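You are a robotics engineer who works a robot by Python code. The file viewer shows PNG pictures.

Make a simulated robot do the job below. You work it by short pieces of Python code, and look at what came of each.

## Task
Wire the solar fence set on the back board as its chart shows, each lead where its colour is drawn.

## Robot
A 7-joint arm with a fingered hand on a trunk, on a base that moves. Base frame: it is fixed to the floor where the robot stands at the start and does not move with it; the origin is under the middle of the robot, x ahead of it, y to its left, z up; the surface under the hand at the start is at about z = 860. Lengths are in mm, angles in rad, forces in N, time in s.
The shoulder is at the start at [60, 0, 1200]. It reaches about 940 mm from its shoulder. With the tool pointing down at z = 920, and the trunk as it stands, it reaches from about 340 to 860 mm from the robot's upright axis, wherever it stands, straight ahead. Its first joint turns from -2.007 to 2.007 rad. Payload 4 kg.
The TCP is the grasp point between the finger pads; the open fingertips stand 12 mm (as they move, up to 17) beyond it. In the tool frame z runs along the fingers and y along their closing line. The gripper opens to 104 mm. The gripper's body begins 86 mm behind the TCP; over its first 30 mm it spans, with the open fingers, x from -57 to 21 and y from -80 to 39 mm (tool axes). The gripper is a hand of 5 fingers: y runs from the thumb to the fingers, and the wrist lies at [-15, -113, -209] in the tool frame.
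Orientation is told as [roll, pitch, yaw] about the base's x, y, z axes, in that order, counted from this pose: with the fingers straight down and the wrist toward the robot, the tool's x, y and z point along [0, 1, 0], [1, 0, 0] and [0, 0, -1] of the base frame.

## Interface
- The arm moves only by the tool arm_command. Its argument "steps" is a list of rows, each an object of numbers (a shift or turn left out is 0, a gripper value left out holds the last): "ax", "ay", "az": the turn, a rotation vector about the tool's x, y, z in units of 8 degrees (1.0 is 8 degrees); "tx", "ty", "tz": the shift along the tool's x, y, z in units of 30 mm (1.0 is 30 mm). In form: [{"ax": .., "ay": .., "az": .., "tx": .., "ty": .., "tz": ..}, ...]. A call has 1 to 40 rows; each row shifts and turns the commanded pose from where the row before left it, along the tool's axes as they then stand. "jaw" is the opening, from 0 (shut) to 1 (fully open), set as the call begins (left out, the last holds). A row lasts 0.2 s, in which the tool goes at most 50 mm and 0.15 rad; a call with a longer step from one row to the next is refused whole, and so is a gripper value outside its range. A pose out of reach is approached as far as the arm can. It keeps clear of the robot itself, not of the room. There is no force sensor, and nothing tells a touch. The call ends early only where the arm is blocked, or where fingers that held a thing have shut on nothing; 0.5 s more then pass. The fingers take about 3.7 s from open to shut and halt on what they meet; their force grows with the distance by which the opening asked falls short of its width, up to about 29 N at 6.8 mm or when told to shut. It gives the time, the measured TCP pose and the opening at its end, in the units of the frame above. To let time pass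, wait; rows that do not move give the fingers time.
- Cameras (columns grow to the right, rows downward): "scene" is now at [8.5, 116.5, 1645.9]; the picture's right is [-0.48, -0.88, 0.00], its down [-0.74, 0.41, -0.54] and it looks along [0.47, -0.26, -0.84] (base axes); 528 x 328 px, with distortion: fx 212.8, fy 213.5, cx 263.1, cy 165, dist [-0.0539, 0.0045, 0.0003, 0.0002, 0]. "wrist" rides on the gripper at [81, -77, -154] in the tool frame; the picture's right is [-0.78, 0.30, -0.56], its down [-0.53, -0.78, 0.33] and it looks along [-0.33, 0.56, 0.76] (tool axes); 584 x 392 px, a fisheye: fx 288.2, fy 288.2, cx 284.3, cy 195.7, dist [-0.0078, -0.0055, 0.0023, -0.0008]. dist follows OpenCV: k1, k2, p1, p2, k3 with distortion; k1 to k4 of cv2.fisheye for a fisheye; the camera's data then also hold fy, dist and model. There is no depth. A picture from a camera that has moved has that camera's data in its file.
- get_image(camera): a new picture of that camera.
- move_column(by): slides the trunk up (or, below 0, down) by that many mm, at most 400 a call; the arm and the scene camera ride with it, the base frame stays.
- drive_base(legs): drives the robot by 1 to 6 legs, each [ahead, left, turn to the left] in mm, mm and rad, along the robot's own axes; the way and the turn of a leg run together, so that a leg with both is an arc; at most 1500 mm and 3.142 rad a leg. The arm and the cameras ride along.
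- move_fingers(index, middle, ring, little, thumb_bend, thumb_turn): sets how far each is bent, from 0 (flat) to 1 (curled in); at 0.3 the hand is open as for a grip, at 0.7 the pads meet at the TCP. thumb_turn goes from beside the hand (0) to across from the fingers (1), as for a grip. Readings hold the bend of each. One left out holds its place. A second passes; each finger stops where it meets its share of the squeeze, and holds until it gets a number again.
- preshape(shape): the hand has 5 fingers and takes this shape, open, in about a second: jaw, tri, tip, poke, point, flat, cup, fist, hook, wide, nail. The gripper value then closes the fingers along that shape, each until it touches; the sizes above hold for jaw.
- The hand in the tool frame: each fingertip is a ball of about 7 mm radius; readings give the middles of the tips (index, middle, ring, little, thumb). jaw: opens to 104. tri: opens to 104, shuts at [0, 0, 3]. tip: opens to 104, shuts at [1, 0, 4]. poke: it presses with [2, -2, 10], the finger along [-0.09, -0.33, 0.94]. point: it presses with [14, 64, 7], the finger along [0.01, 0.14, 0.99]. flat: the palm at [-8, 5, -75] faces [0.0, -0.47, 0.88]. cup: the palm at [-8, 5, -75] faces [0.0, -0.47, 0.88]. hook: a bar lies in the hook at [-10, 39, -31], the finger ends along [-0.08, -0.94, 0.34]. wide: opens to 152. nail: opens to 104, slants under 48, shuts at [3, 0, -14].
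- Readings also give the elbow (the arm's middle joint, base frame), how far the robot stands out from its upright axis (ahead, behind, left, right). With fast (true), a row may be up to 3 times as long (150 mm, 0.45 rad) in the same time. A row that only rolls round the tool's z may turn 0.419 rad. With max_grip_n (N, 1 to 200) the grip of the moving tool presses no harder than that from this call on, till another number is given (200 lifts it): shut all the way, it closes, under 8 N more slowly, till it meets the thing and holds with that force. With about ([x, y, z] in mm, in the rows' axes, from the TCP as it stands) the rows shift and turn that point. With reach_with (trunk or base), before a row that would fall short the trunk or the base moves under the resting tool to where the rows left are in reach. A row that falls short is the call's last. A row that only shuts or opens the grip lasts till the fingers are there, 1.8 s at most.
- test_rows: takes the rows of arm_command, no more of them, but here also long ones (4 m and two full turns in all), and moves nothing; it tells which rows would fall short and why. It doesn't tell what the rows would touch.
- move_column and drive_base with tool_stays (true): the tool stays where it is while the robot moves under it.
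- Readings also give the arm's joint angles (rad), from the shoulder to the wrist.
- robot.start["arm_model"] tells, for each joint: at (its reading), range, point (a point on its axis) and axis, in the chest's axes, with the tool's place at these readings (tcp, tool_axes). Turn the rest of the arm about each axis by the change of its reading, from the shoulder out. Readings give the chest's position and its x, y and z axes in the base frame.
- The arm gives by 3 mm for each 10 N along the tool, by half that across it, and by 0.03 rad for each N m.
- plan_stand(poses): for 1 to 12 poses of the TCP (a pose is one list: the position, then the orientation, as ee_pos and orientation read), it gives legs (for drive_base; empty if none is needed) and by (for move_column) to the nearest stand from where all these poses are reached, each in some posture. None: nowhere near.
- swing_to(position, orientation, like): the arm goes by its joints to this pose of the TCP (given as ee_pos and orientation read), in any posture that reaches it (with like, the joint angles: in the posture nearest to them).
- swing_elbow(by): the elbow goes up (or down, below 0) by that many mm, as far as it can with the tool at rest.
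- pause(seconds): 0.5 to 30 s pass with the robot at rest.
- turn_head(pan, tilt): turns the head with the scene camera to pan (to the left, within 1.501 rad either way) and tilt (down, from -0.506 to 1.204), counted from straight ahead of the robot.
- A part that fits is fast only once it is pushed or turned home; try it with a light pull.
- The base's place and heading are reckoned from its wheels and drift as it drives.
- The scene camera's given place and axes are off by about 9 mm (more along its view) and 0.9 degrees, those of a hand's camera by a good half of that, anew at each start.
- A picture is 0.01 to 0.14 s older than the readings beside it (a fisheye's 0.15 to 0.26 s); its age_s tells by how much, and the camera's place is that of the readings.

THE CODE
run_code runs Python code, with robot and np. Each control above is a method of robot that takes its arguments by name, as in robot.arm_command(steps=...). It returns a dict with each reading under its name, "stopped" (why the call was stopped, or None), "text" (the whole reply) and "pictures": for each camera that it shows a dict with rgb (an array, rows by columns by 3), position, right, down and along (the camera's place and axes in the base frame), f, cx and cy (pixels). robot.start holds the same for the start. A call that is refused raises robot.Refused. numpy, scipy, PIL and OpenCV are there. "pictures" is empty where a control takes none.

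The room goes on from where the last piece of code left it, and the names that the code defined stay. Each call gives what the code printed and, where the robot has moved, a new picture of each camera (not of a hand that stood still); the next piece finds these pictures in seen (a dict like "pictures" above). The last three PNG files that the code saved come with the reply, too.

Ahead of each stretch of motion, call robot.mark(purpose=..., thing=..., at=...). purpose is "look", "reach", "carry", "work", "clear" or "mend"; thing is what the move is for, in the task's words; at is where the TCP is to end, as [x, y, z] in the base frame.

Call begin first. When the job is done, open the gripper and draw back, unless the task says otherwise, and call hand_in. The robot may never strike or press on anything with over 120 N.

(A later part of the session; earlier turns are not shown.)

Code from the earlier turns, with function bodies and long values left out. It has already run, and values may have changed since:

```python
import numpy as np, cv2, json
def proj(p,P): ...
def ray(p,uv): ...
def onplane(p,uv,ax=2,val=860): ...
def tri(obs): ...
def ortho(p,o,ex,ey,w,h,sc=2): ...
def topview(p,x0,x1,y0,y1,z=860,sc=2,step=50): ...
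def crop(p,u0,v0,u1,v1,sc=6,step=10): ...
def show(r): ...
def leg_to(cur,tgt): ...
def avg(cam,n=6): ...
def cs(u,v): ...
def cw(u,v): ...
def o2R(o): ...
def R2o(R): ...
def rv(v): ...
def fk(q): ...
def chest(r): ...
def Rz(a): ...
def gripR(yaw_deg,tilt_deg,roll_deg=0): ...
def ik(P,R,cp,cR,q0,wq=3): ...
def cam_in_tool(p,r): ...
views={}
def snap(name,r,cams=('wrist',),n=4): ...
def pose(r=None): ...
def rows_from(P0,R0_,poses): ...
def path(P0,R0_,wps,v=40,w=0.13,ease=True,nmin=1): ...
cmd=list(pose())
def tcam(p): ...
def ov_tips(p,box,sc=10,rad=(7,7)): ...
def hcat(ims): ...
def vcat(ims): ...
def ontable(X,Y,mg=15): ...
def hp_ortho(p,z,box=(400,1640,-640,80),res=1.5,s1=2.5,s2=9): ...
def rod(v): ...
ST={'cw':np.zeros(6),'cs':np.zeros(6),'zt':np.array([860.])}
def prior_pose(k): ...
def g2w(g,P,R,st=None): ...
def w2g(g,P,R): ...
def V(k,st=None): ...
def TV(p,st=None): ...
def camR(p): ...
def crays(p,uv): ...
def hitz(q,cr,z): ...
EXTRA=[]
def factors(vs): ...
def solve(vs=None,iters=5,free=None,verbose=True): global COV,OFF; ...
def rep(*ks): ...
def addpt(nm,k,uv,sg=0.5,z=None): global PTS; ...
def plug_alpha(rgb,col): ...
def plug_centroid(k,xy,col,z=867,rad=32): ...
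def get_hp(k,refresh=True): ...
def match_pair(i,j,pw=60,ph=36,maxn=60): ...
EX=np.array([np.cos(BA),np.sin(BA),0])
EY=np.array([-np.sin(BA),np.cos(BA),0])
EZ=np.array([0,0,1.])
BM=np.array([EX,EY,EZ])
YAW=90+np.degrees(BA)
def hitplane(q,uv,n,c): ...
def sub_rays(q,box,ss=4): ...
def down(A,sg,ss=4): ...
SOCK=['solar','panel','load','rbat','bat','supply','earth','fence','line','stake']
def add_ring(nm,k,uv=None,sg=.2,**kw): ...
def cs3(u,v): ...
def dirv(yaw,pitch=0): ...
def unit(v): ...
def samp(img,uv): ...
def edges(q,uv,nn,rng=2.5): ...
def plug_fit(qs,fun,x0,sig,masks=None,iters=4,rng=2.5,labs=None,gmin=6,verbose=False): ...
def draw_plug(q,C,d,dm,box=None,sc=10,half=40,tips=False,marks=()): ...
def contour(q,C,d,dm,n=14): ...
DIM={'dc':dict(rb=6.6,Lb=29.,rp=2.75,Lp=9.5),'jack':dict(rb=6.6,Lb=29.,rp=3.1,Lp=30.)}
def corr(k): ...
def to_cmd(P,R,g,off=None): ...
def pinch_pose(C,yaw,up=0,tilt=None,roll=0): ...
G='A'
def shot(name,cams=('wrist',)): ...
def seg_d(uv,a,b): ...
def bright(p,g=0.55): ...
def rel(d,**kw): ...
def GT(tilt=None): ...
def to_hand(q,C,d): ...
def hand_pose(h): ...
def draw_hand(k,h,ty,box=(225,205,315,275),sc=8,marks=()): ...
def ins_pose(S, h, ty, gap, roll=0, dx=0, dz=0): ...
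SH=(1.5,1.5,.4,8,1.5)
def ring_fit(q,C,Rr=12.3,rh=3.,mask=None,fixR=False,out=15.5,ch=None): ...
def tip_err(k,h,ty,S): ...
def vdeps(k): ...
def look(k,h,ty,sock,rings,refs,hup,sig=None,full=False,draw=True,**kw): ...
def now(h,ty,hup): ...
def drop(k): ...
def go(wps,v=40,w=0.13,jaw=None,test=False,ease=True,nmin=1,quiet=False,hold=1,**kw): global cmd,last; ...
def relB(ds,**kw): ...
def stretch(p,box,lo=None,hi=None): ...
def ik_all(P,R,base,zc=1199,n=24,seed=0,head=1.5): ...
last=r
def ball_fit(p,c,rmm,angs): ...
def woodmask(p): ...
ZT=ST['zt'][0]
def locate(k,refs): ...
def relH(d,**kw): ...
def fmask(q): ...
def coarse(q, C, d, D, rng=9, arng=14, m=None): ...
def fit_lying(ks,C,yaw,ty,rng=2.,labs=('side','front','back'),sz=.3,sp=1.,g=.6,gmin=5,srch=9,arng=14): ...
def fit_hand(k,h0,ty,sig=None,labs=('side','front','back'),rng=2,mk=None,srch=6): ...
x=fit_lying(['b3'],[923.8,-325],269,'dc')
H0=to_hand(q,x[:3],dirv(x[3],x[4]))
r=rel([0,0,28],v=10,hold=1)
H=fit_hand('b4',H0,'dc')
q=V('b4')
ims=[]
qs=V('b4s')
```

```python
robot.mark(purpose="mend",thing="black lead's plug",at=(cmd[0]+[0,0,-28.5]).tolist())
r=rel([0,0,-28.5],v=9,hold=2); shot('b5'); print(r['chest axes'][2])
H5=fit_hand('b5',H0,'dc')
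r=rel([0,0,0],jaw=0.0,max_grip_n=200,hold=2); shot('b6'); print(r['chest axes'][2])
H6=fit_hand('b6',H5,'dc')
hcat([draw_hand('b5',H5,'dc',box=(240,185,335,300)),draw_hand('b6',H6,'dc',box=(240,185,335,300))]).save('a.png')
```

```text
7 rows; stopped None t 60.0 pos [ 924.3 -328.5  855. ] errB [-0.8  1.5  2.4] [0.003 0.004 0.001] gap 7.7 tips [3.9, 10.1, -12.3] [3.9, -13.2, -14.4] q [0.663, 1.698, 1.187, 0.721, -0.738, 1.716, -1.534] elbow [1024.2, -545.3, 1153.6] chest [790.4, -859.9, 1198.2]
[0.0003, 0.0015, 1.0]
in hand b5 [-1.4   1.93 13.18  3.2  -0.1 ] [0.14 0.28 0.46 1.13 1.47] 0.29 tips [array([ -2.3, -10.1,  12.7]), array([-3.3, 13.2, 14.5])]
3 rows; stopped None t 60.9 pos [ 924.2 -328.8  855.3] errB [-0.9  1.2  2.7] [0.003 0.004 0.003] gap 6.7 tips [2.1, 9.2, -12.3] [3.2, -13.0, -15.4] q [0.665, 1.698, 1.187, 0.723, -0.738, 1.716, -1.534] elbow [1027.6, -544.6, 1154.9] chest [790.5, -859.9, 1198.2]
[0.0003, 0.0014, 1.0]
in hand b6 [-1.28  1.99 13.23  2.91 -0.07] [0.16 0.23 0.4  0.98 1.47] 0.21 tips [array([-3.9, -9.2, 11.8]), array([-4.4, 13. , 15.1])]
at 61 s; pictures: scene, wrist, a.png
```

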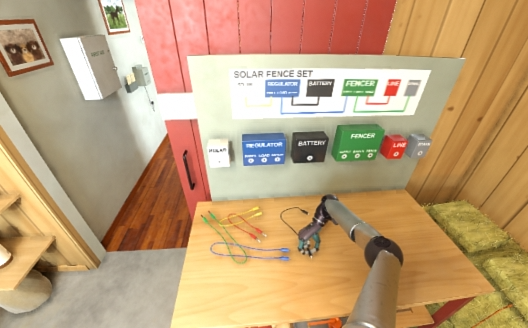

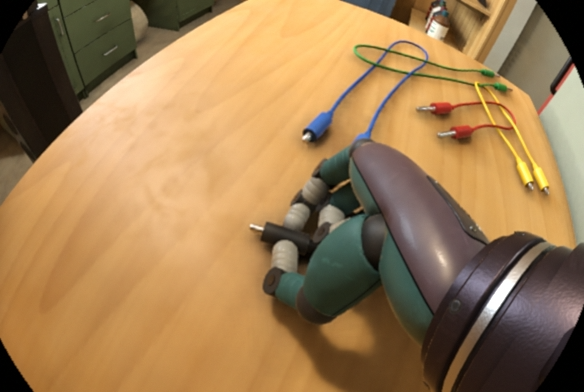

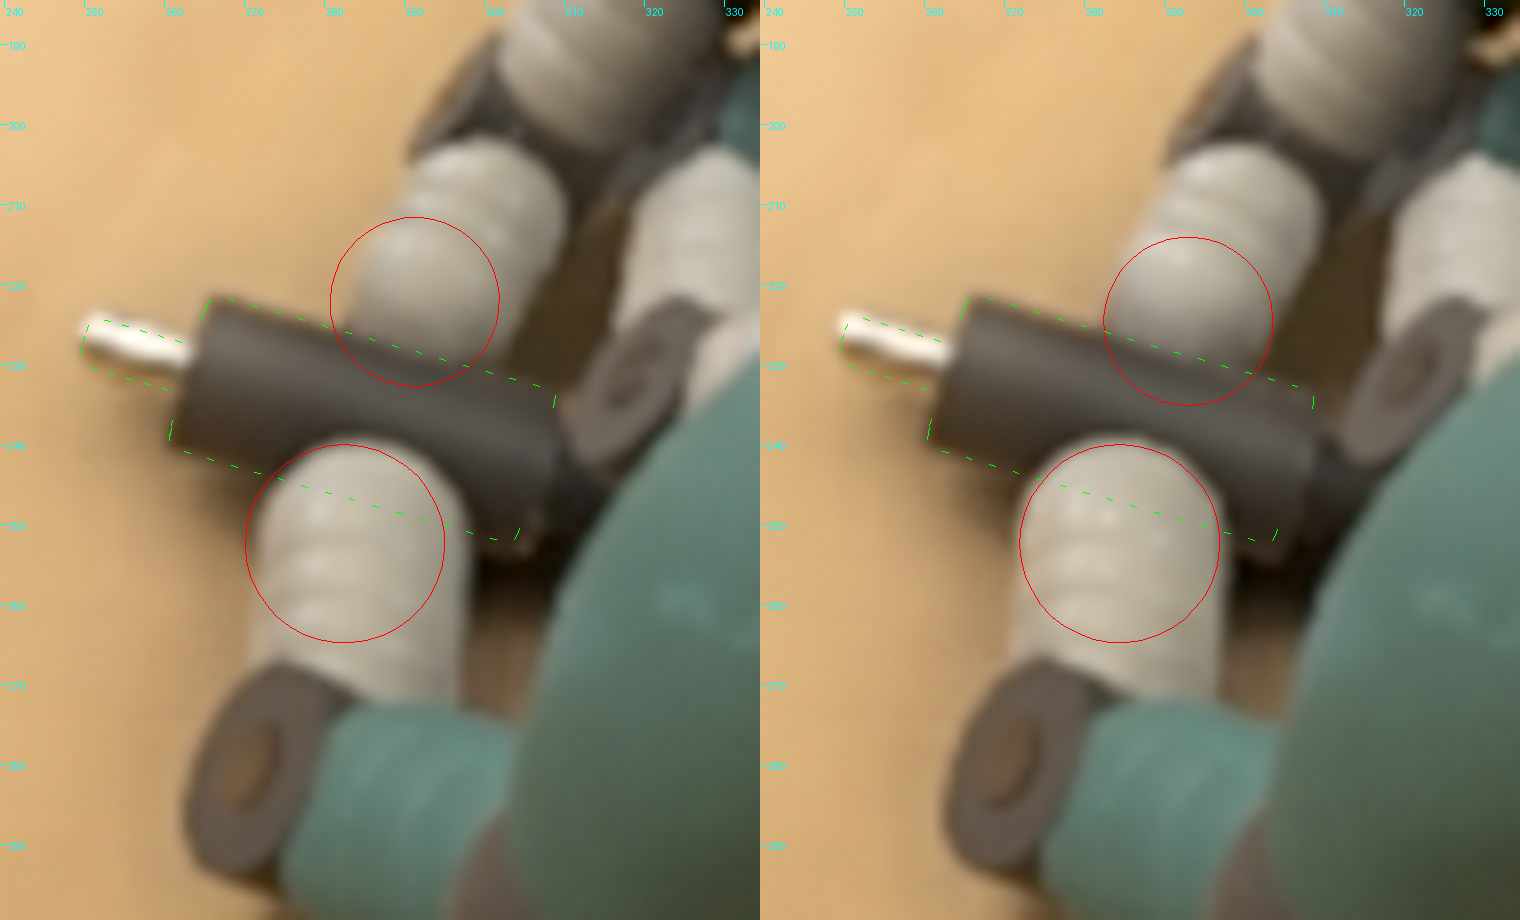

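```python
locate('b6',['b1','b0','b2']); x=fit_lying(['b6'],x,x[3],'dc'); q=V('b6'); H0=to_hand(q,x[:3],dirv(x[3],x[4])); print(H0)
robot.mark(purpose="carry",thing="black lead's first plug",at=[985,-55,1148])
r=rel([0,0,22],v=4,hold=2); shot('b7',('wrist','scene')); print(r['chest axes'][2])
H=fit_hand('b7',H0,'dc')
hcat([draw_hand('b6',H0,'dc',box=(240,185,335,300)),draw_hand('b7',H,'dc',box=(240,185,335,300))]).save('a.png')
hcat([crop(views[k],297,237,322,260,32) for k in('b4s','b7s')]).save('b.png')
```

```text
[25, 17, 26] dv [-0.11 -0.34 -0.06 -0.09  0.72 -1.19]
plug [ 925.42 -327.52  866.46  275.28    0.04] [0.19 0.15 0.3  0.84 0.99] 0.23
[-1.055  0.905 11.05   3.199  0.131]
10 rows; stopped None t 63.0 pos [ 924.1 -328.9  875. ] errB [-1.   1.1  0.4] [0.001 0.005 0.001] gap 5.9 tips [2.1, 9.2, -12.3] [3.2, -13.0, -15.4] q [0.688, 1.674, 1.22, 0.768, -0.749, 1.728, -1.497] elbow [1033.0, -549.3, 1161.7] chest [790.7, -859.3, 1198.7]
[0.0005, 0.002, 1.0]
in hand b7 [-1.57  2.01 11.29 -1.91  0.49] [0.13 0.25 0.47 0.89 1.52] 0.26 tips [array([-3.9, -9.2, 11.8]), array([-4.4, 13. , 15.1])]
at 63 s; pictures: scene, wrist, a.png, b.png
```

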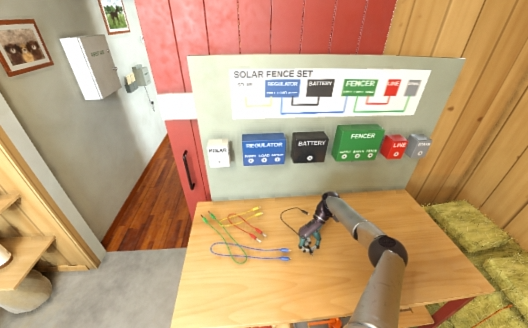

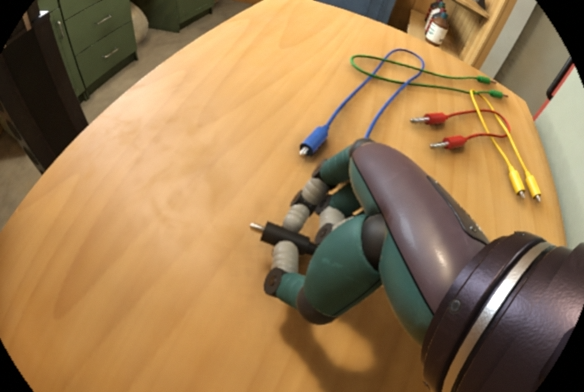

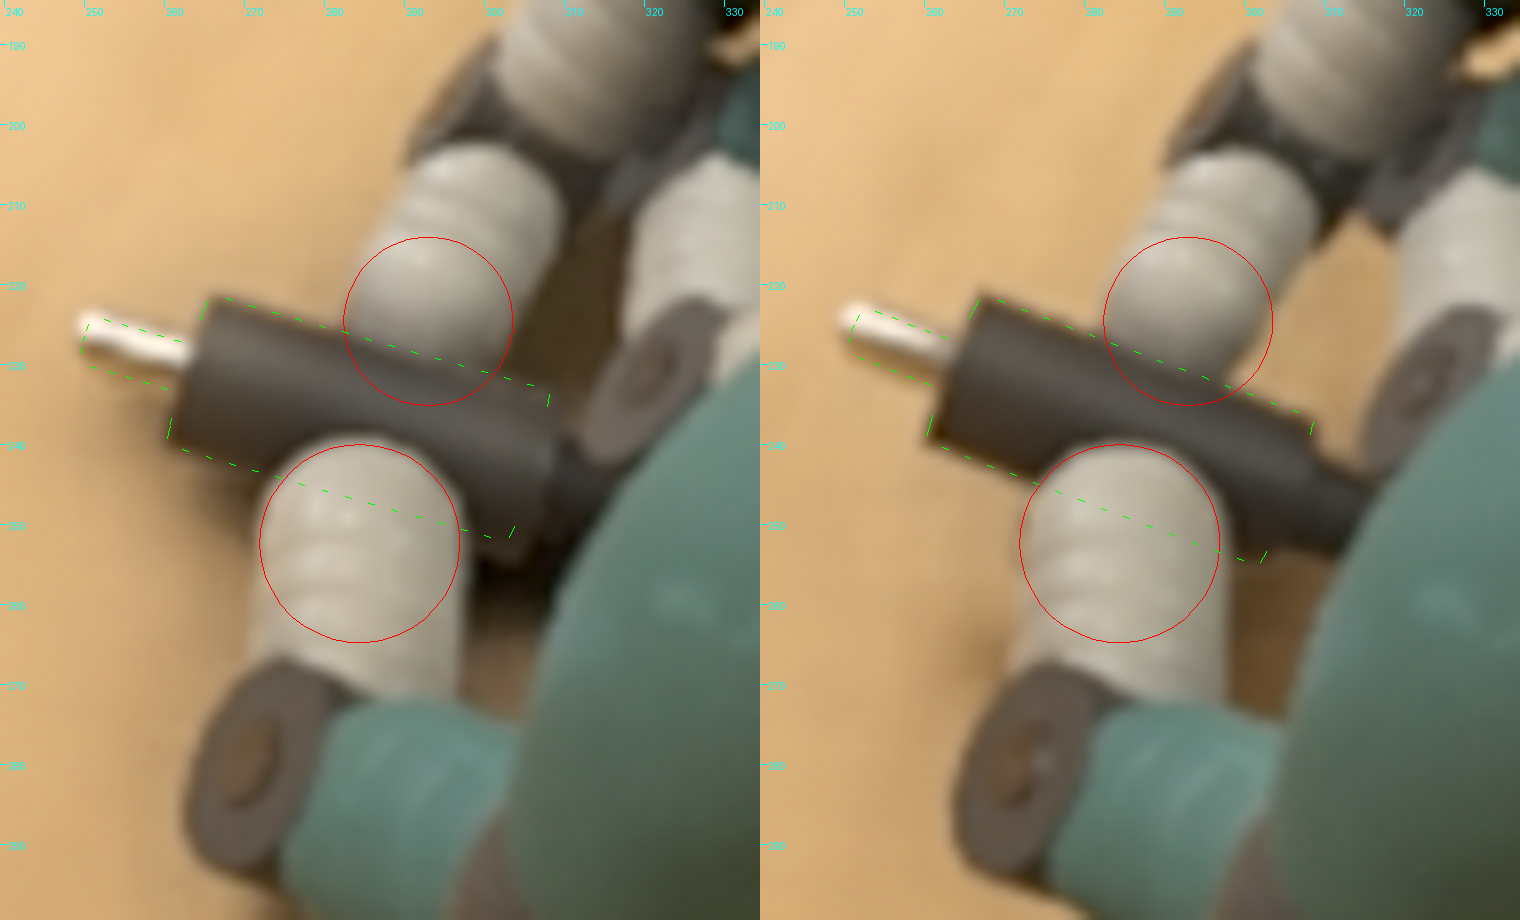

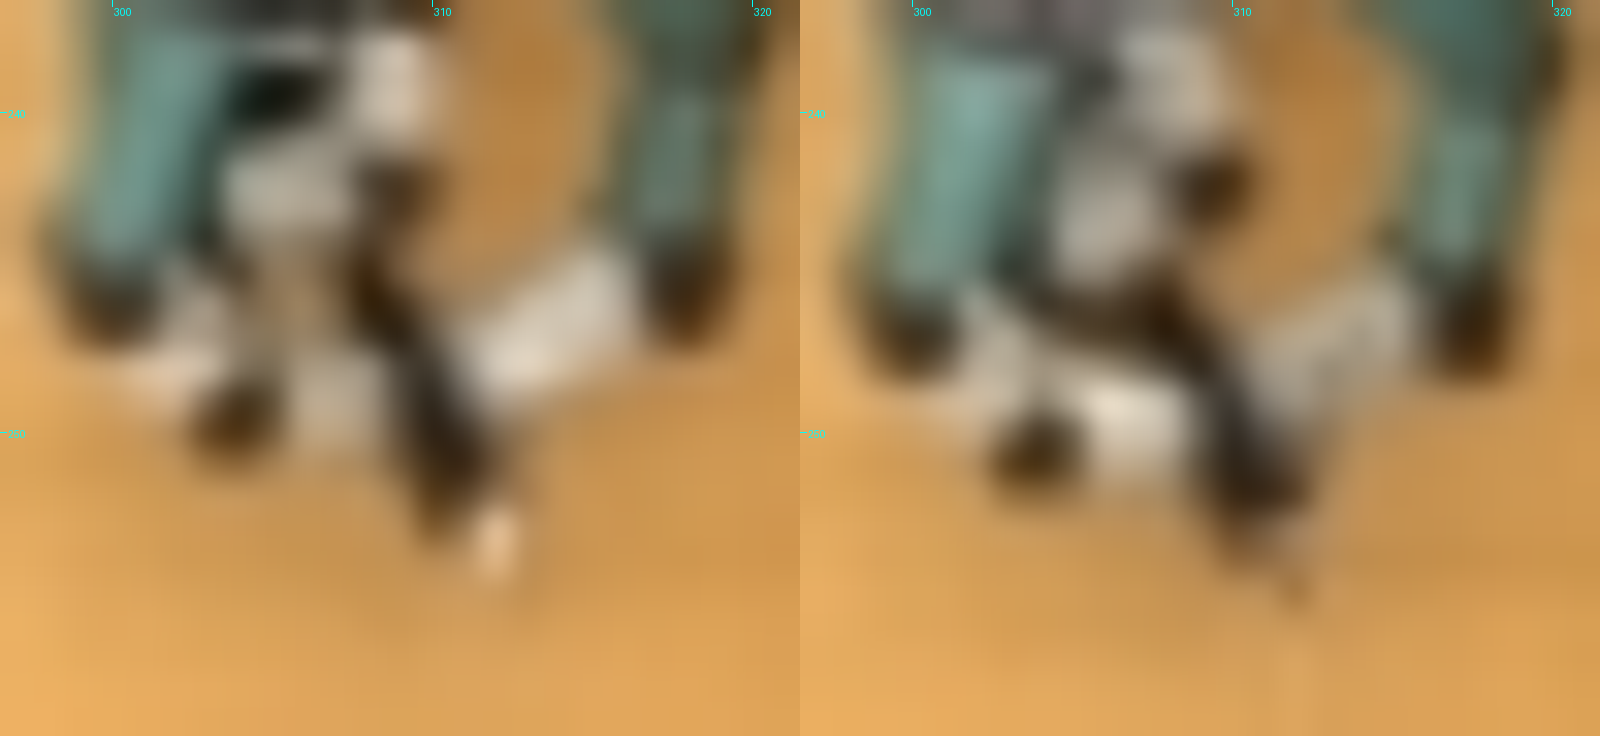

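```python
wp=[([870,-410,1150],gripR(238,28))]
t=go(wp,test=True)
if 'every row' in t['text']:
    r=go(wp,v=35,w=.12,hold=2); shot('b8',('wrist','scene'))
    H8=fit_hand('b8',H,'dc')
    hcat([draw_hand('b7',H,'dc',box=(240,185,335,300)),draw_hand('b8',H8,'dc',box=(240,185,335,300))]).save('a.png')
    u=proj(V('b8s'),V('b8')['P']).round().astype(int); crop(views['b8s'],u[0]-25,u[1]-25,u[0]+25,u[1]+15,26).save('b.png')
```

```text
10 every row is in reach

12 rows; stopped None t 65.6 pos [ 870.5 -410.  1147. ] errB [ 0.5  0.  -3. ] [0.002 0.002 0.003] gap 5.9 tips [2.1, 9.2, -12.3] [3.2, -13.0, -15.4] q [1.236, 1.164, 1.525, 1.548, -0.382, 1.386, -0.716] elbow [1104.3, -719.2, 1336.6] chest [789.0, -860.2, 1197.7]
in hand b8 [-1.61  2.4  11.88 -2.73  0.8 ] [0.14 0.36 0.73 0.88 1.51] 0.27 tips [array([-3.9, -9.2, 11.8]), array([-4.4, 13. , 15.1])]
at 66 s; pictures: scene, wrist, a.png, b.png
```

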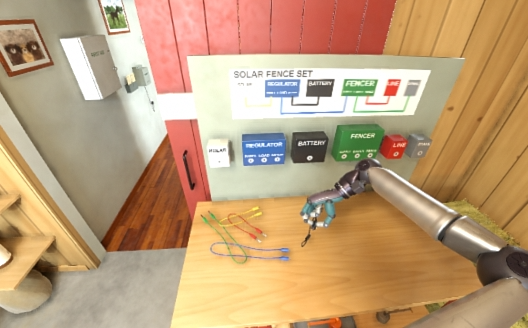

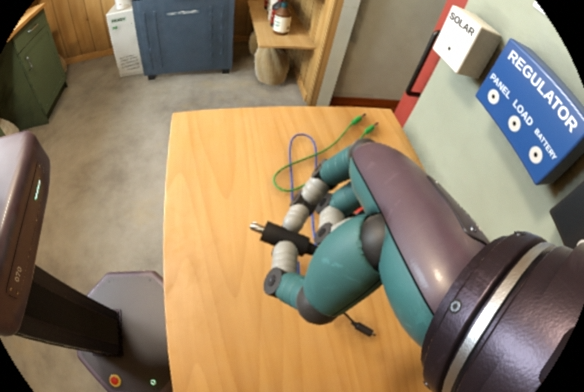

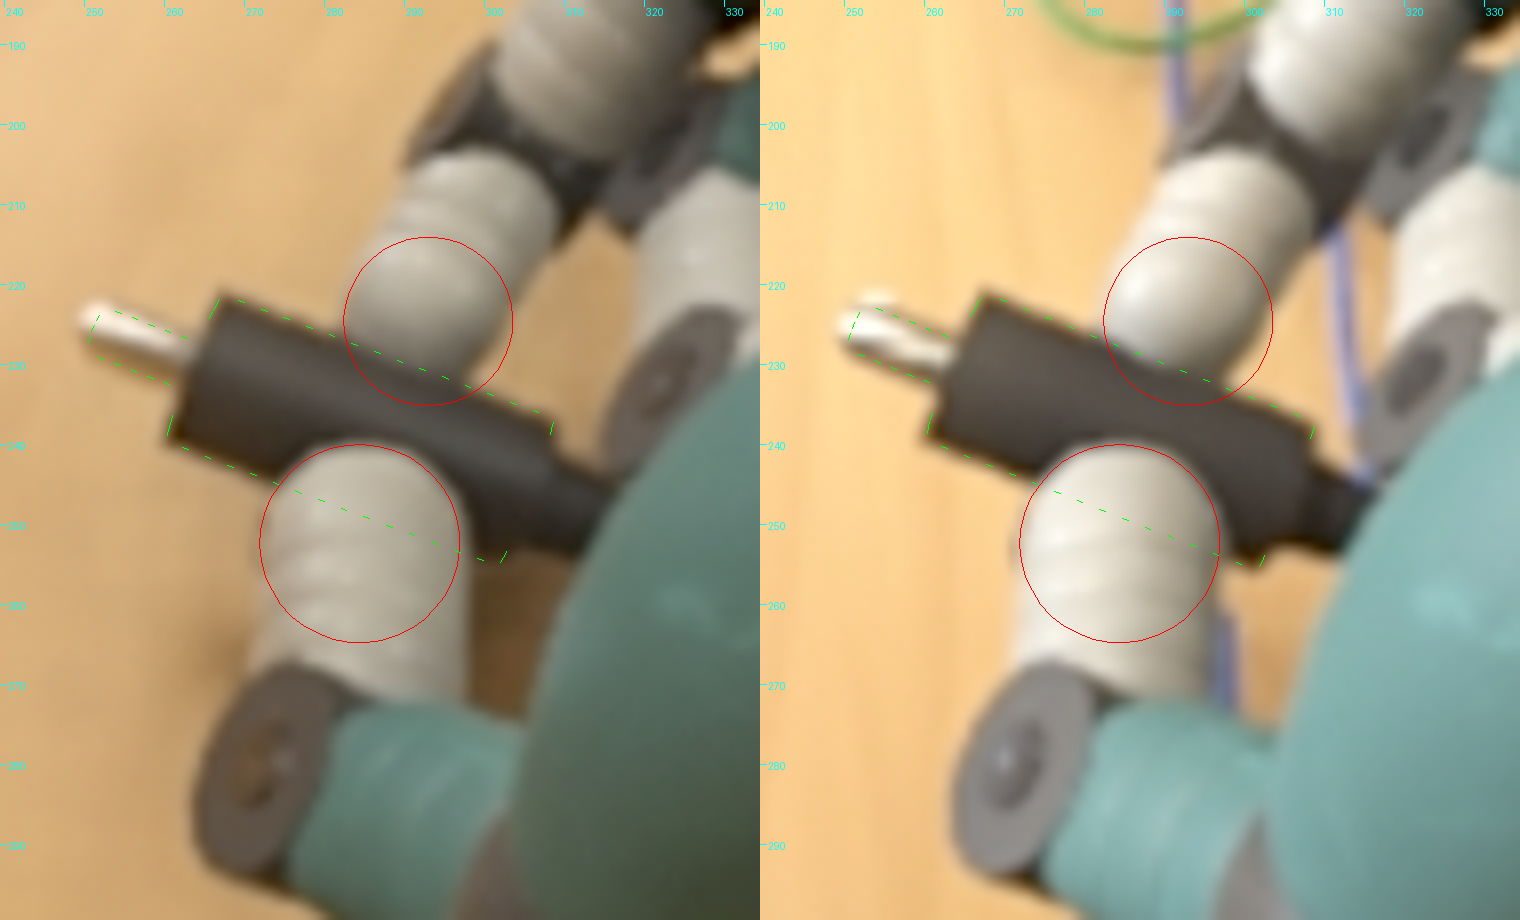

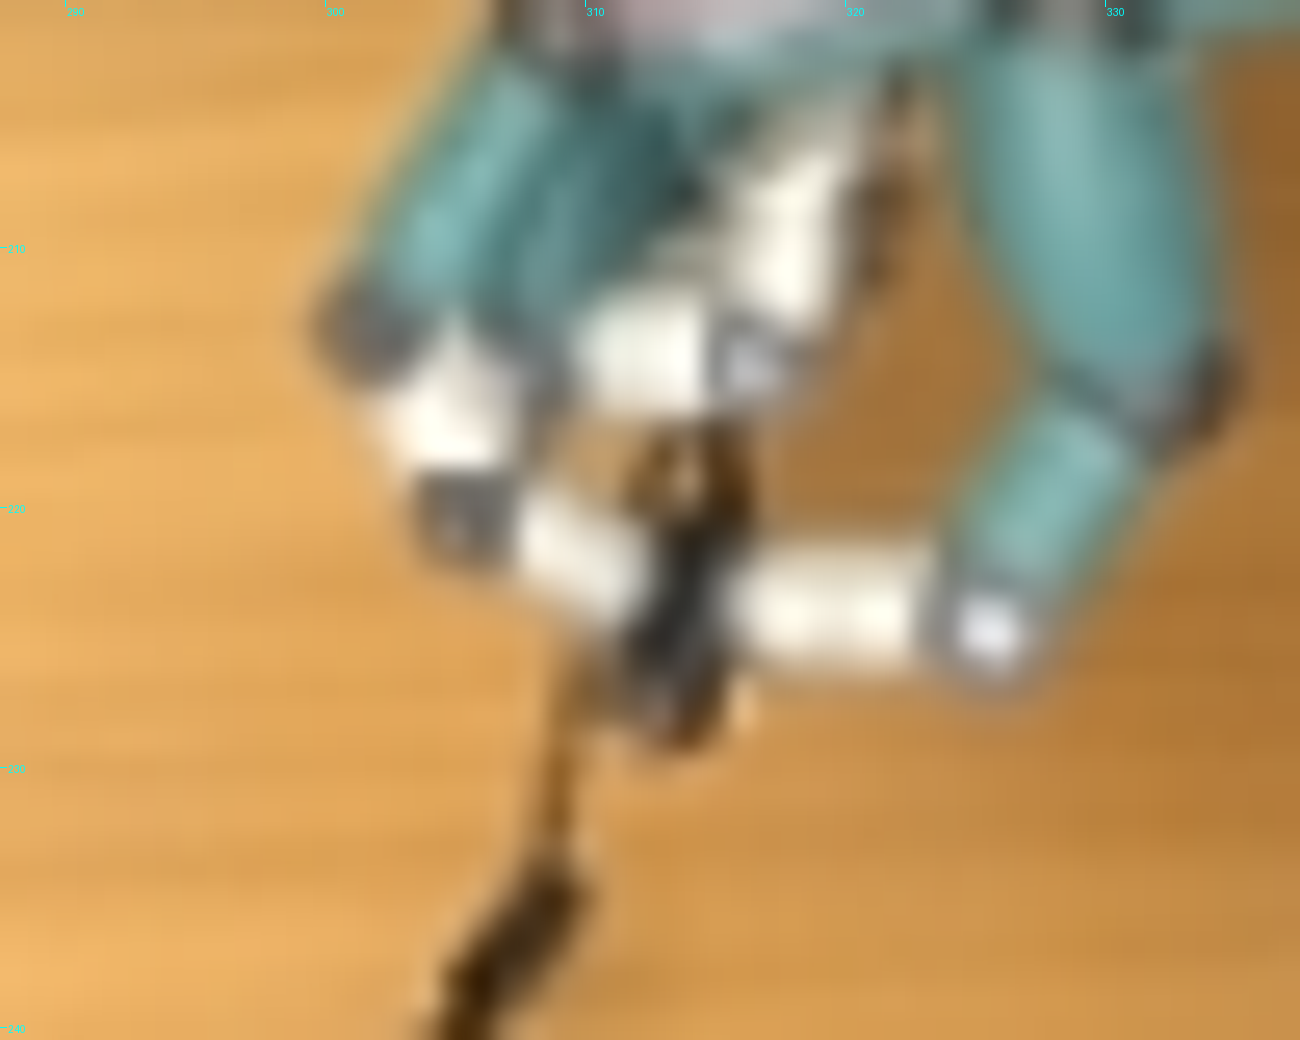

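```python
for nm in('panel','load','rbat'): add_ring(nm,'b8')
def dark_spot(p,uv,r=3):
    g=p['rgb'].astype(float).mean(2); u,v=np.round(uv).astype(int); a=g[v-r:v+r+1,u-r:u+r+1]; i=np.unravel_index(a.argmin(),a.shape); u+=i[1]-r; v+=i[0]-r
    a=g[v-r:v+r+1,u-r:u+r+1]; w=np.clip(np.median(a)-a-.15*(np.median(a)-a.min()),0,None); Y,X=np.mgrid[-r:r+1,-r:r+1]; return np.array([u+(w*X).sum()/w.sum(),v+(w*Y).sum()/w.sum()])
addpt('solar','b8',dark_spot(views['b8'],(450,48)),.25)
get_hp('b8'); print([match_pair(i,'b8') for i in('b0','b1','b2')])
for nm in SOCK[1:9]: add_ring(nm,'b8s')
addpt('solar','b8s',dark_spot(views['b8s'],(219,161),2),.3)
# the sockets share one plane and one height
ST['plane']=np.array([29.8,1159.4,0.])
def plane_f(st): 
    P=np.array([BM@st['p'+n] for n in SOCK]); a=st['plane']; return np.r_[(P[:,1]-a[0]-a[2]*(P[:,0]-1000)/1000)/.15,(P[:,2]-a[1])/.15]
EXTRA[:]=[(['plane']+['p'+n for n in SOCK],plane_f)]
drop('b4')
solve(iters=3); rep('cw','cs','zt','plane','vb8','vb8s'); ZT=ST['zt'][0]
for nm in SOCK: print(nm,BM@ST['p'+nm])
q=V('b8'); qs=V('b8s'); t=TV(views['b8']); ims=[]
mk=[q['P']+q['R']@onplane(t,uv,0,x) for uv,x in [((271.3,280),12.),((321.5,231.5),-2.),((294.5,197),9.5)]]
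for h in([-1.5,1.15,9.5,-2.7,0],[-1.5,1.15,9.5,3,12]):
    h=fit_hand('b8',h,'dc',sig=(2,.05,3,8,.05),srch=0)
    c,d=hand_pose(h); qq=dict(qs,P=q['P'],R=q['R']); ims.append(draw_plug(qq,q['P']+q['R']@c,q['R']@d,DIM['dc'],box=(300,210,330,235),sc=28,tips=True,marks=mk))
hcat(ims).save('a.png')
for k in('b7','b8'): fit_hand(k,[-1.5,1.15,9.5,0,6],'dc',sig=(5,5,10,8,30),srch=0)
fit_hand('b4',[-1.9,3.6,12,2.9,0],'dc',sig=(5,5,10,8,30),srch=0)
```

```text
panel b8 [493.02  96.04] R 12.63 rms 5.6 B [ 717.401   28.622 1162.023]
load b8 [513.98 123.05] R 12.54 rms 5.5 B [ 777.398   28.479 1162.079]
rbat b8 [535.29 154.29] R 12.55 rms 6.3 B [ 836.927   29.504 1161.654]
[16, 12, 12]
panel b8s [250.41 160.17] R 12.22 rms 8.5 B [ 717.053   28.622 1160.043]
load b8s [263.7  159.52] R 12.14 rms 18.1 B [ 776.715   28.479 1160.362]
rbat b8s [276.81 158.86] R 12.13 rms 8.2 B [ 836.264   29.504 1160.065]
bat b8s [309.24 157.5 ] R 12.57 rms 9.5 B [ 986.515   30.303 1158.93 ]
supply b8s [343.65 155.93] R 12.43 rms 5.7 B [1151.495   30.448 1159.013]
earth b8s [356.76 155.32] R 11.96 rms 8.6 B [1216.408   30.74  1158.96 ]
fence b8s [369.61 154.9 ] R 11.9 rms 11.6 B [1281.135   30.545 1158.306]
line b8s [395.61 153.59] R 12.49 rms 6.3 B [1415.84    30.71  1159.116]
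chi2/m 0.29 2657
cw [-0.29 -5.04 -6.16 -8.06 -1.02  0.75] +- [0.32 0.21 0.51 0.46 0.72 1.02]
cs [ -4.03   1.21  -7.84  -4.45  -7.65 -10.1 ] +- [2.54 5.41 1.68 5.51 2.77 1.33]
zt [860.] +- [0.64]
plane [  30.21 1160.02    1.54] +- [0.37 0.61 1.39]
vb8 [ 0.36  0.88 -1.58  0.82 -2.03  1.9 ] +- [0.36 0.37 0.39 1.02 0.94 0.58]
vb8s [-0.02 -0.02  0.04  0.06 -0.45  0.36] +- [0.64 0.65 0.65 1.04 1.09 1.05]
solar [ 576.316   29.56  1160.019]
panel [ 716.469   29.774 1160.034]
load [ 776.437   29.883 1160.055]
rbat [ 836.271   29.941 1160.029]
bat [ 986.208   30.201 1160.036]
supply [1150.951   30.406 1160.001]
earth [1215.818   30.562 1159.989]
fence [1280.754   30.625 1160.007]
line [1415.502   30.85  1160.03 ]
stake [1545.233   31.057 1160.047]
in hand b8 [-1.47  1.16  9.45 -2.95  0.  ] [0.13 0.05 0.24 0.58 0.05] 0.43 tips [array([-3.9, -9.2, 11.8]), array([-4.4, 13. , 15.1])]
in hand b8 [-1.45  1.16  9.52  3.14 12.  ] [0.12 0.05 0.23 0.6  0.05] 0.31 tips [array([-3.9, -9.2, 11.8]), array([-4.4, 13. , 15.1])]
in hand b7 [-1.53  2.58 12.4   1.99  8.96] [0.21 0.79 1.63 2.68 5.27] 0.14 tips [array([-3.9, -9.2, 11.8]), array([-4.4, 13. , 15.1])]
in hand b8 [-1.52  3.02 13.17  1.01  8.6 ] [0.19 0.79 1.64 2.47 4.88] 0.1 tips [array([-3.9, -9.2, 11.8]), array([-4.4, 13. , 15.1])]
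in hand b4 [-1.96  3.57 11.95  2.6  -0.43] [0.31 0.51 1.05 2.82 5.85] 0.17 tips [array([ -2.3, -10.1,  12.7]), array([-4.1, 13.6, 14.8])]
at 66 s; pictures: a.png
```

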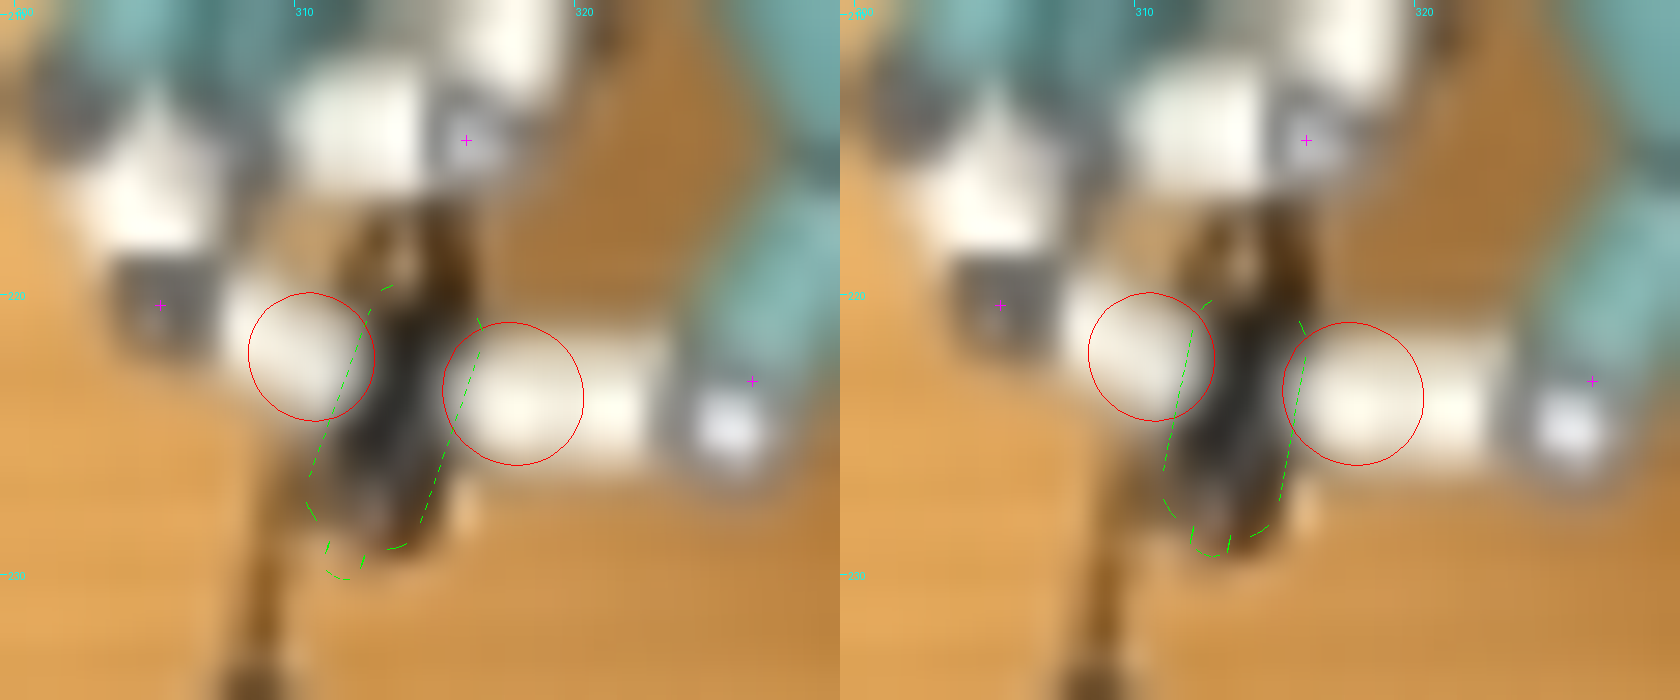

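```python
def contour(q,C,d,dm,n=34):
    w=q['position']-C; wa=w@d; wr=w-wa*d; D=np.linalg.norm(wr); e1=wr/D; e2=np.cross(d,e1); Ps=[];Ts=[];Ns=[];L=[]
    h=dm['Lb']/2; jack=dm['Lp']>18
    def side(r,s0,s1,m,lab):
        ca=r/D; sa=np.sqrt(1-ca*ca); t=np.linspace(s0,s1,m)[:,None]
        for sg in(1,-1):
            nn=ca*e1+sg*sa*e2; Ps.append(C+t*d+r*nn); Ts.append(np.tile(d,(m,1))); Ns.append(np.tile(nn,(m,1))); L.extend([lab]*m)
    def arc(r,s_,sg,ys,lab):
        far=-1 if (wa-s_)*sg>0 else 1; th=np.arcsin(np.array(ys))[:,None]
        nn=far*np.cos(th)*e1+np.sin(th)*e2; Ps.append(C+s_*d+r*nn); Ts.append(-far*np.sin(th)*e1+np.cos(th)*e2); Ns.append(np.tile(sg*d,(len(ys),1))); L.extend([lab]*len(ys))
    side(dm['rb'],-h+1.2,h-1.2,n,'side')
    hide=dm['rb']*abs(wa-h)/D; e=dm['Lp']-(9 if jack else 1.2)
    side(dm['rp'],h+hide+1.2,h+e,20 if jack else 6,'pin' if e>hide+1.2 else 'none')
    arc(dm['rb'],h,1,[-.82,-.74,-.66,-.58,.58,.66,.74,.82],'front'); arc(dm['rb'],-h,-1,[-.85,-.8,-.75,.75,.8,.85],'back')
    arc(.8 if jack else dm['rp'],h+dm['Lp'],1,[-.5,0,.5],'tip')
    P=np.vstack(Ps);T=np.vstack(Ts);N=np.vstack(Ns); m=len(P); U=proj(q,np.vstack([P,P+.1*T,P+.1*N]))
    uv=U[:m]; t=U[m:2*m]-uv; nn=np.stack([t[:,1],-t[:,0]],1); nn/=np.linalg.norm(nn,axis=1)[:,None]+1e-12
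    nn*=np.sign(((U[2*m:]-uv)*nn).sum(1))[:,None]
    return uv,nn,np.array(L),(P-C)@d
for ty in DIM: DIM[ty].update(rb=6.52,Lb=29.)
DIM['dc'].update(rp=2.2,Lp=9.)
for k,h,tl in [('a7',[1.2,-.5,-6.3,.5,-.5],35),('a8',[2.4,-.3,-6.3,-6.7,-.5],35),('a9',[1.4,0,-6.3,-4.6,-.5],35),('a10',[.45,0,-6.3,1.3,-.5],35),('a11',[.9,0,-6.3,-1.3,-.5],35),('b4',[-1.9,2,9,2.9,0],28),('b7',[-1.5,1.15,9.5,0,6],28),('b8',[-1.5,1.15,9.5,0,6],28)]:
    TILT=tl; h=fit_hand(k,h,'dc',sig=(5,5,10,8,30),srch=0); c=h[:3]+dirv(h[3],h[4])*23.5; print('    tip',c.round(2))
H=np.array([-1.45,1.16,9.5,1.7,9.]); H=fit_hand('b8',H,'dc',sig=(2,.3,1,2,3),srch=0)
BA=np.radians(-4.15)+ST['plane'][2]/1000*0
S=ST['pbat']; P1,R1=ins_pose(S,H,'dc',60)
wp=[([915,-330,1160],gripR(160,25)),([960,-200,1155],R1),(P1,R1)]
go(wp+[ins_pose(S,H,'dc',-13)],test=True);
```

```text
in hand a7 [ 0.51  0.35 -3.86  0.04 -1.87] [0.36 0.87 1.86 2.05 4.58] 0.11 tips [array([  5.5, -10.9,  -2.5]), array([ 2.3, 10.4, -1.9])]
    tip [24.    0.37 -4.63]
in hand a8 [ 2.39 -0.59 -6.26 -5.97  0.43] [0.36 0.86 1.79 2.09 4.83] 0.1 tips [array([  4.5, -10.6,  -3.1]), array([ 4.4, 10.4, -1.2])]
    tip [25.76 -3.04 -6.08]
in hand a9 [ 1.61 -0.81 -7.7  -4.62 -1.27] [0.33 0.76 1.63 2.13 4.96] 0.1 tips [array([  4.5, -10.6,  -3.1]), array([ 2.4, 11.4, -1.6])]
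    tip [25.03 -2.7  -8.22]
in hand a10 [ 0.49 -0.46 -6.98  1.29 -1.66] [0.43 1.1  2.3  2.29 4.9 ] 0.1 tips [array([  4.5, -10.6,  -3.1]), array([ 2. , 10.6, -2.5])]
    tip [23.97  0.07 -7.66]
in hand a11 [ 0.82 -0.63 -6.47 -1.63 -1.33] [0.37 0.89 1.9  2.08 4.72] 0.09 tips [array([  4.5, -10.6,  -3.1]), array([ 2.5, 10.5, -1.7])]
    tip [24.3  -1.29 -7.02]
in hand b4 [-1.9   2.17  8.95  3.03  0.4 ] [0.29 0.42 0.86 2.13 4.44] 0.16 tips [array([ -2.3, -10.1,  12.7]), array([-4.1, 13.6, 14.8])]
    tip [21.57  3.41  9.11]
in hand b7 [-1.69  1.06  9.21  3.26 11.49] [0.21 0.73 1.46 2.96 5.57] 0.15 tips [array([-3.9, -9.2, 11.8]), array([-4.4, 13. , 15.1])]
    tip [21.3   2.37 13.89]
in hand b8 [-1.49  1.69 10.37  0.54  7.73] [0.13 0.71 1.44 1.64 3.09] 0.09 tips [array([-3.9, -9.2, 11.8]), array([-4.4, 13. , 15.1])]
    tip [21.8   1.91 13.53]
in hand b8 [-1.55  1.26  9.5   1.59  9.67] [0.11 0.24 0.49 0.9  1.72] 0.11 tips [array([-3.9, -9.2, 11.8]), array([-4.4, 13. , 15.1])]
28 every row is in reach
at 66 s; pictures: scene, wrist
```

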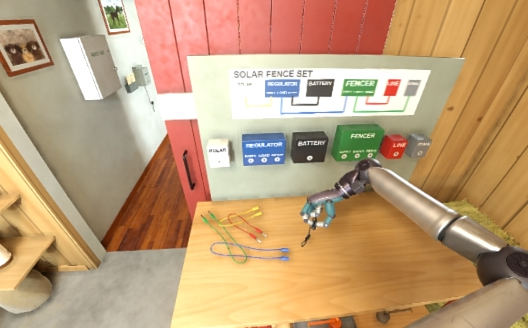

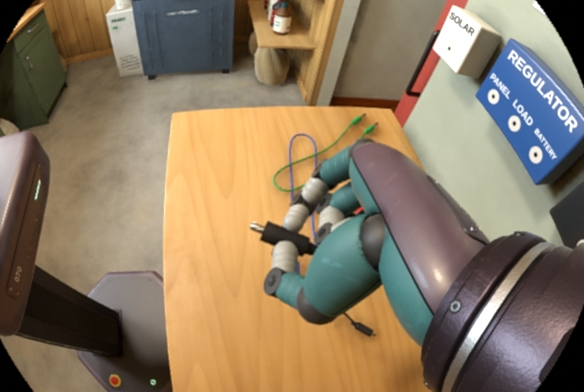

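```python
NOSE=3.
def ins_pose(S,h,ty,gap,roll=0,dx=0,dz=0):
    c,d=hand_pose(h); D=DIM[ty]; R=gripR(YAW,TILT,roll); ax=dirv(YAW,NOSE)
    a=np.cross(R@d,ax); R=rod(unit(a)*np.arcsin(np.linalg.norm(a)))@R if np.linalg.norm(a)>1e-9 else R
    return S-EY*gap+EX*dx+EZ*dz-R@(c+d*(D['Lb']/2+D['Lp'])),R
def look(k,h,ty,sock,rings,refs,sig=(3,3,.6,6,2),full=False,draw=True,free=True,**kw):
    get_hp(k); n=[match_pair(i,k) for i in refs]
    fr=['v'+k]; solve(iters=2,free=fr,verbose=False)
    h=fit_hand(k,h,ty,sig=sig,**kw)
    if free: kw['srch']=0; fit_hand(k,h,ty,sig=(5,5,10,8,30),**kw)
    t=TV(views[k]); c,d=hand_pose(h); D=DIM[ty]; a=proj(t,c-d*10); b=proj(t,c+d*(D['Lb']/2)); e=proj(t,c+d*(D['Lb']/2+D['Lp'])); fm=fmask(t); ax=unit(b-a)
    mk=lambda uv:fm(uv)&~((seg_d(uv,b,e+ax*3)<D['rp']*1.55+1.5)&((uv-e)@ax<1.5))&~((seg_d(uv,a,b+ax*3)<11.5)&((uv-b)@ax<2.5))
    for nm in rings:
        try: add_ring(nm,k,mask=mk,fixR=(nm==sock),sg=.25)
        except Exception as ex: print('ring',nm,'failed',ex)
    solve(iters=3,free=None if full else fr,verbose=False); print(n,'dv',ST['v'+k].round(2))
    err=tip_err(k,h,ty,ST['p'+sock]); q=V(k); print('off',(BM@corr(k)[0]).round(2),'chest tilt',last['chest axes'][2])
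    if draw: draw_hand(k,h,ty,box=(195,185,325,275) if ty=='dc' else (170,180,325,275),sc=10,marks=[q['R'].T@(ST['p'+sock]-q['P'])]).save('a.png')
    return h,err
P1,R1=ins_pose(S,H,'dc',30)
wp=[([915,-330,1160],gripR(160,25)),(P1-EY*90,R1),(P1,R1)]
r=go(wp,v=30,w=.13,hold=2); shot('b9',('wrist','scene'))
H,e=look('b9',H,'dc','bat',['bat','supply','earth'],['a2','a8','a9','a12']); off=corr('b9')
```

```text
28 rows; stopped None t 72.1 pos [ 983.2  -93.2 1148. ] errB [-0.1  1.1 -1.2] [ 0.002 -0.003  0.001] gap 5.9 tips [2.1, 9.2, -12.3] [3.2, -13.0, -15.4] q [0.026, 0.955, -0.028, 0.796, -0.702, 1.124, 1.913] elbow [820.1, -516.1, 1402.2] chest [789.3, -859.2, 1197.5]
in hand b9 [-1.64  1.41  9.66  1.14  9.5 ] [0.1  0.27 0.53 0.85 1.52] 0.11 tips [array([-3.9, -9.2, 11.8]), array([-4.4, 13. , 15.1])]
in hand b9 [-1.58  1.8  10.46  0.19  7.67] [0.13 0.71 1.45 1.61 3.01] 0.09 tips [array([-3.9, -9.2, 11.8]), array([-4.4, 13. , 15.1])]
bat b9 [211.23 206.99] R 12.3 rms 4.9 B [ 986.391   30.201 1159.698]
supply b9 [281.31  73.72] R 11.91 rms 7.9 B [1149.964   30.406 1160.878]
earth b9 [296.57  47.76] R 11.75 rms 8.4 B [1215.005   30.562 1160.754]
[27, 25, 15, 14] dv [-1.43  0.42 -0.69 -0.06  1.   -0.04]
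b9 tip-socket (right,in,up) [ -1.15 -28.43  -1.3 ] axis right/up deg [0.3 2.9]
off [-1.12  1.65 -1.43] chest tilt [-0.0003, 0.0023, 1.0]
at 72 s; pictures: scene, wrist, a.png
```

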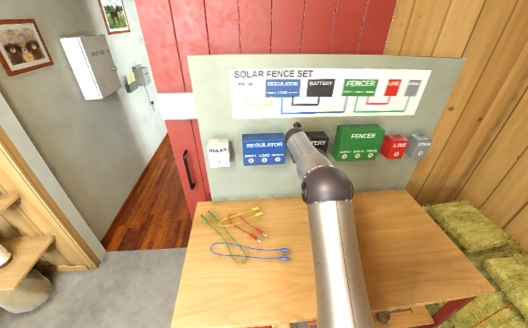

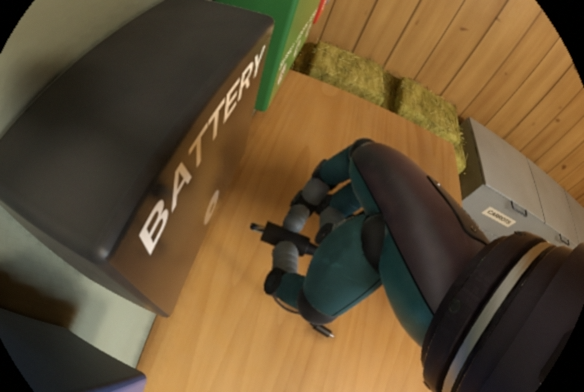

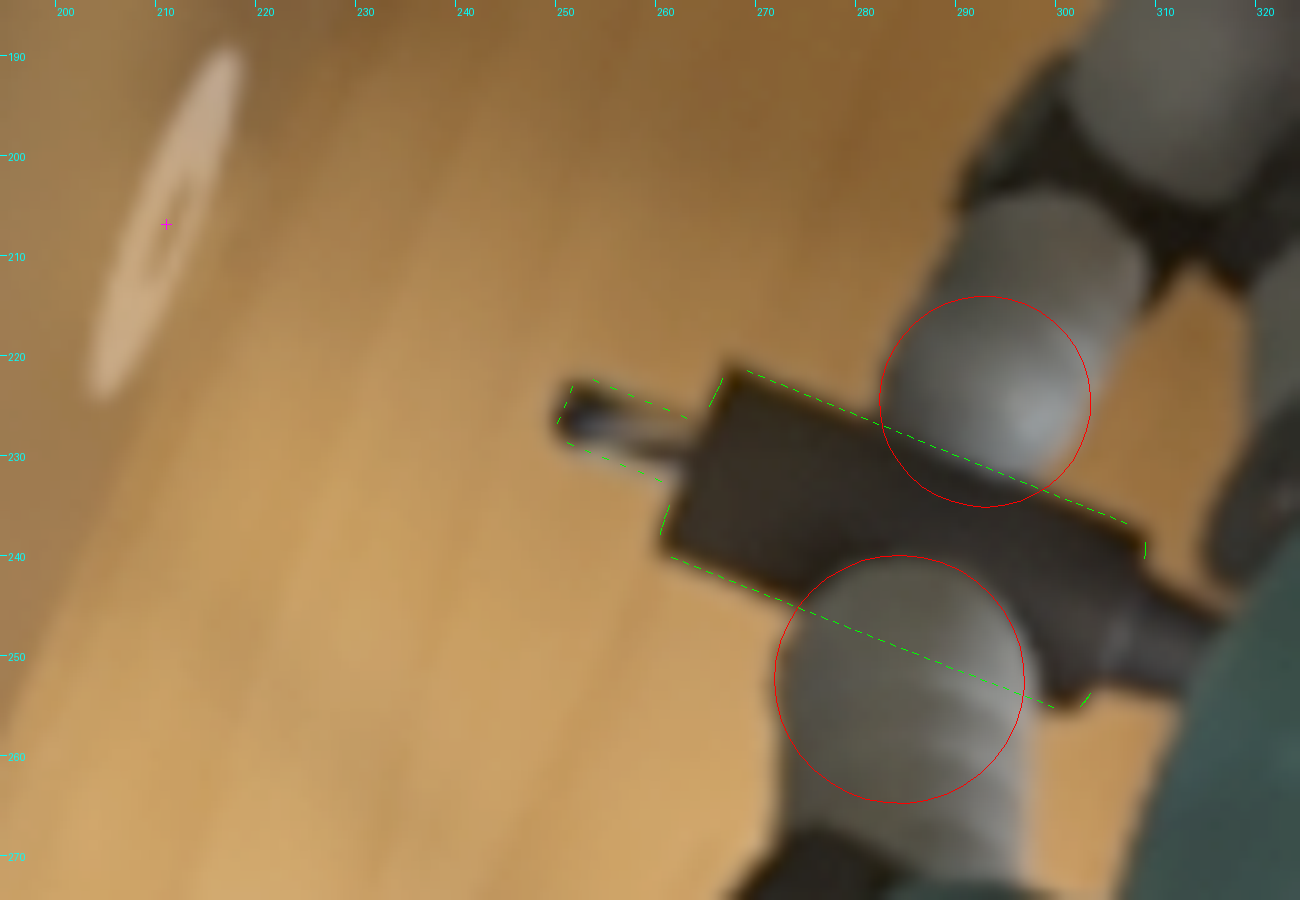

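```python
r=go([to_cmd(*ins_pose(S,H,'dc',3.),G,off)],v=9,hold=2); shot('b10')
H,e=look('b10',H,'dc','bat',['bat'],['a2','a8','a9','b9']); off=corr('b10')
```

```text
7 rows; stopped None t 73.6 pos [ 988.3  -69.2 1149.1] errB [ 2.  -0.1 -1.4] [-0.002 -0.002 -0.005] gap 5.9 tips [2.1, 9.2, -12.3] [3.2, -13.0, -15.4] q [0.037, 1.066, -0.017, 0.583, -0.679, 1.203, 1.841] elbow [826.0, -498.5, 1370.6] chest [789.3, -858.9, 1197.5]
in hand b10 [-1.65  1.44  9.74  1.13  9.15] [0.1  0.26 0.52 0.83 1.5 ] 0.1 tips [array([-3.9, -9.2, 11.8]), array([-4.4, 13. , 15.1])]
in hand b10 [-1.6   1.71 10.3   0.4   7.79] [0.13 0.72 1.47 1.66 3.11] 0.09 tips [array([-3.9, -9.2, 11.8]), array([-4.4, 13. , 15.1])]
bat b10 [242.1  229.09] R 12.3 rms 6.4 B [ 984.577   30.201 1159.881]
[19, 16, 15, 20] dv [ 0.22 -0.41  0.91  0.27  2.1  -0.84]
b10 tip-socket (right,in,up) [ 3.68 -4.51  1.04] axis right/up deg [0.4 2.5]
off [ 2.41  0.09 -0.25] chest tilt [-0.0003, 0.0024, 1.0]
at 74 s; pictures: scene, wrist, a.png
```

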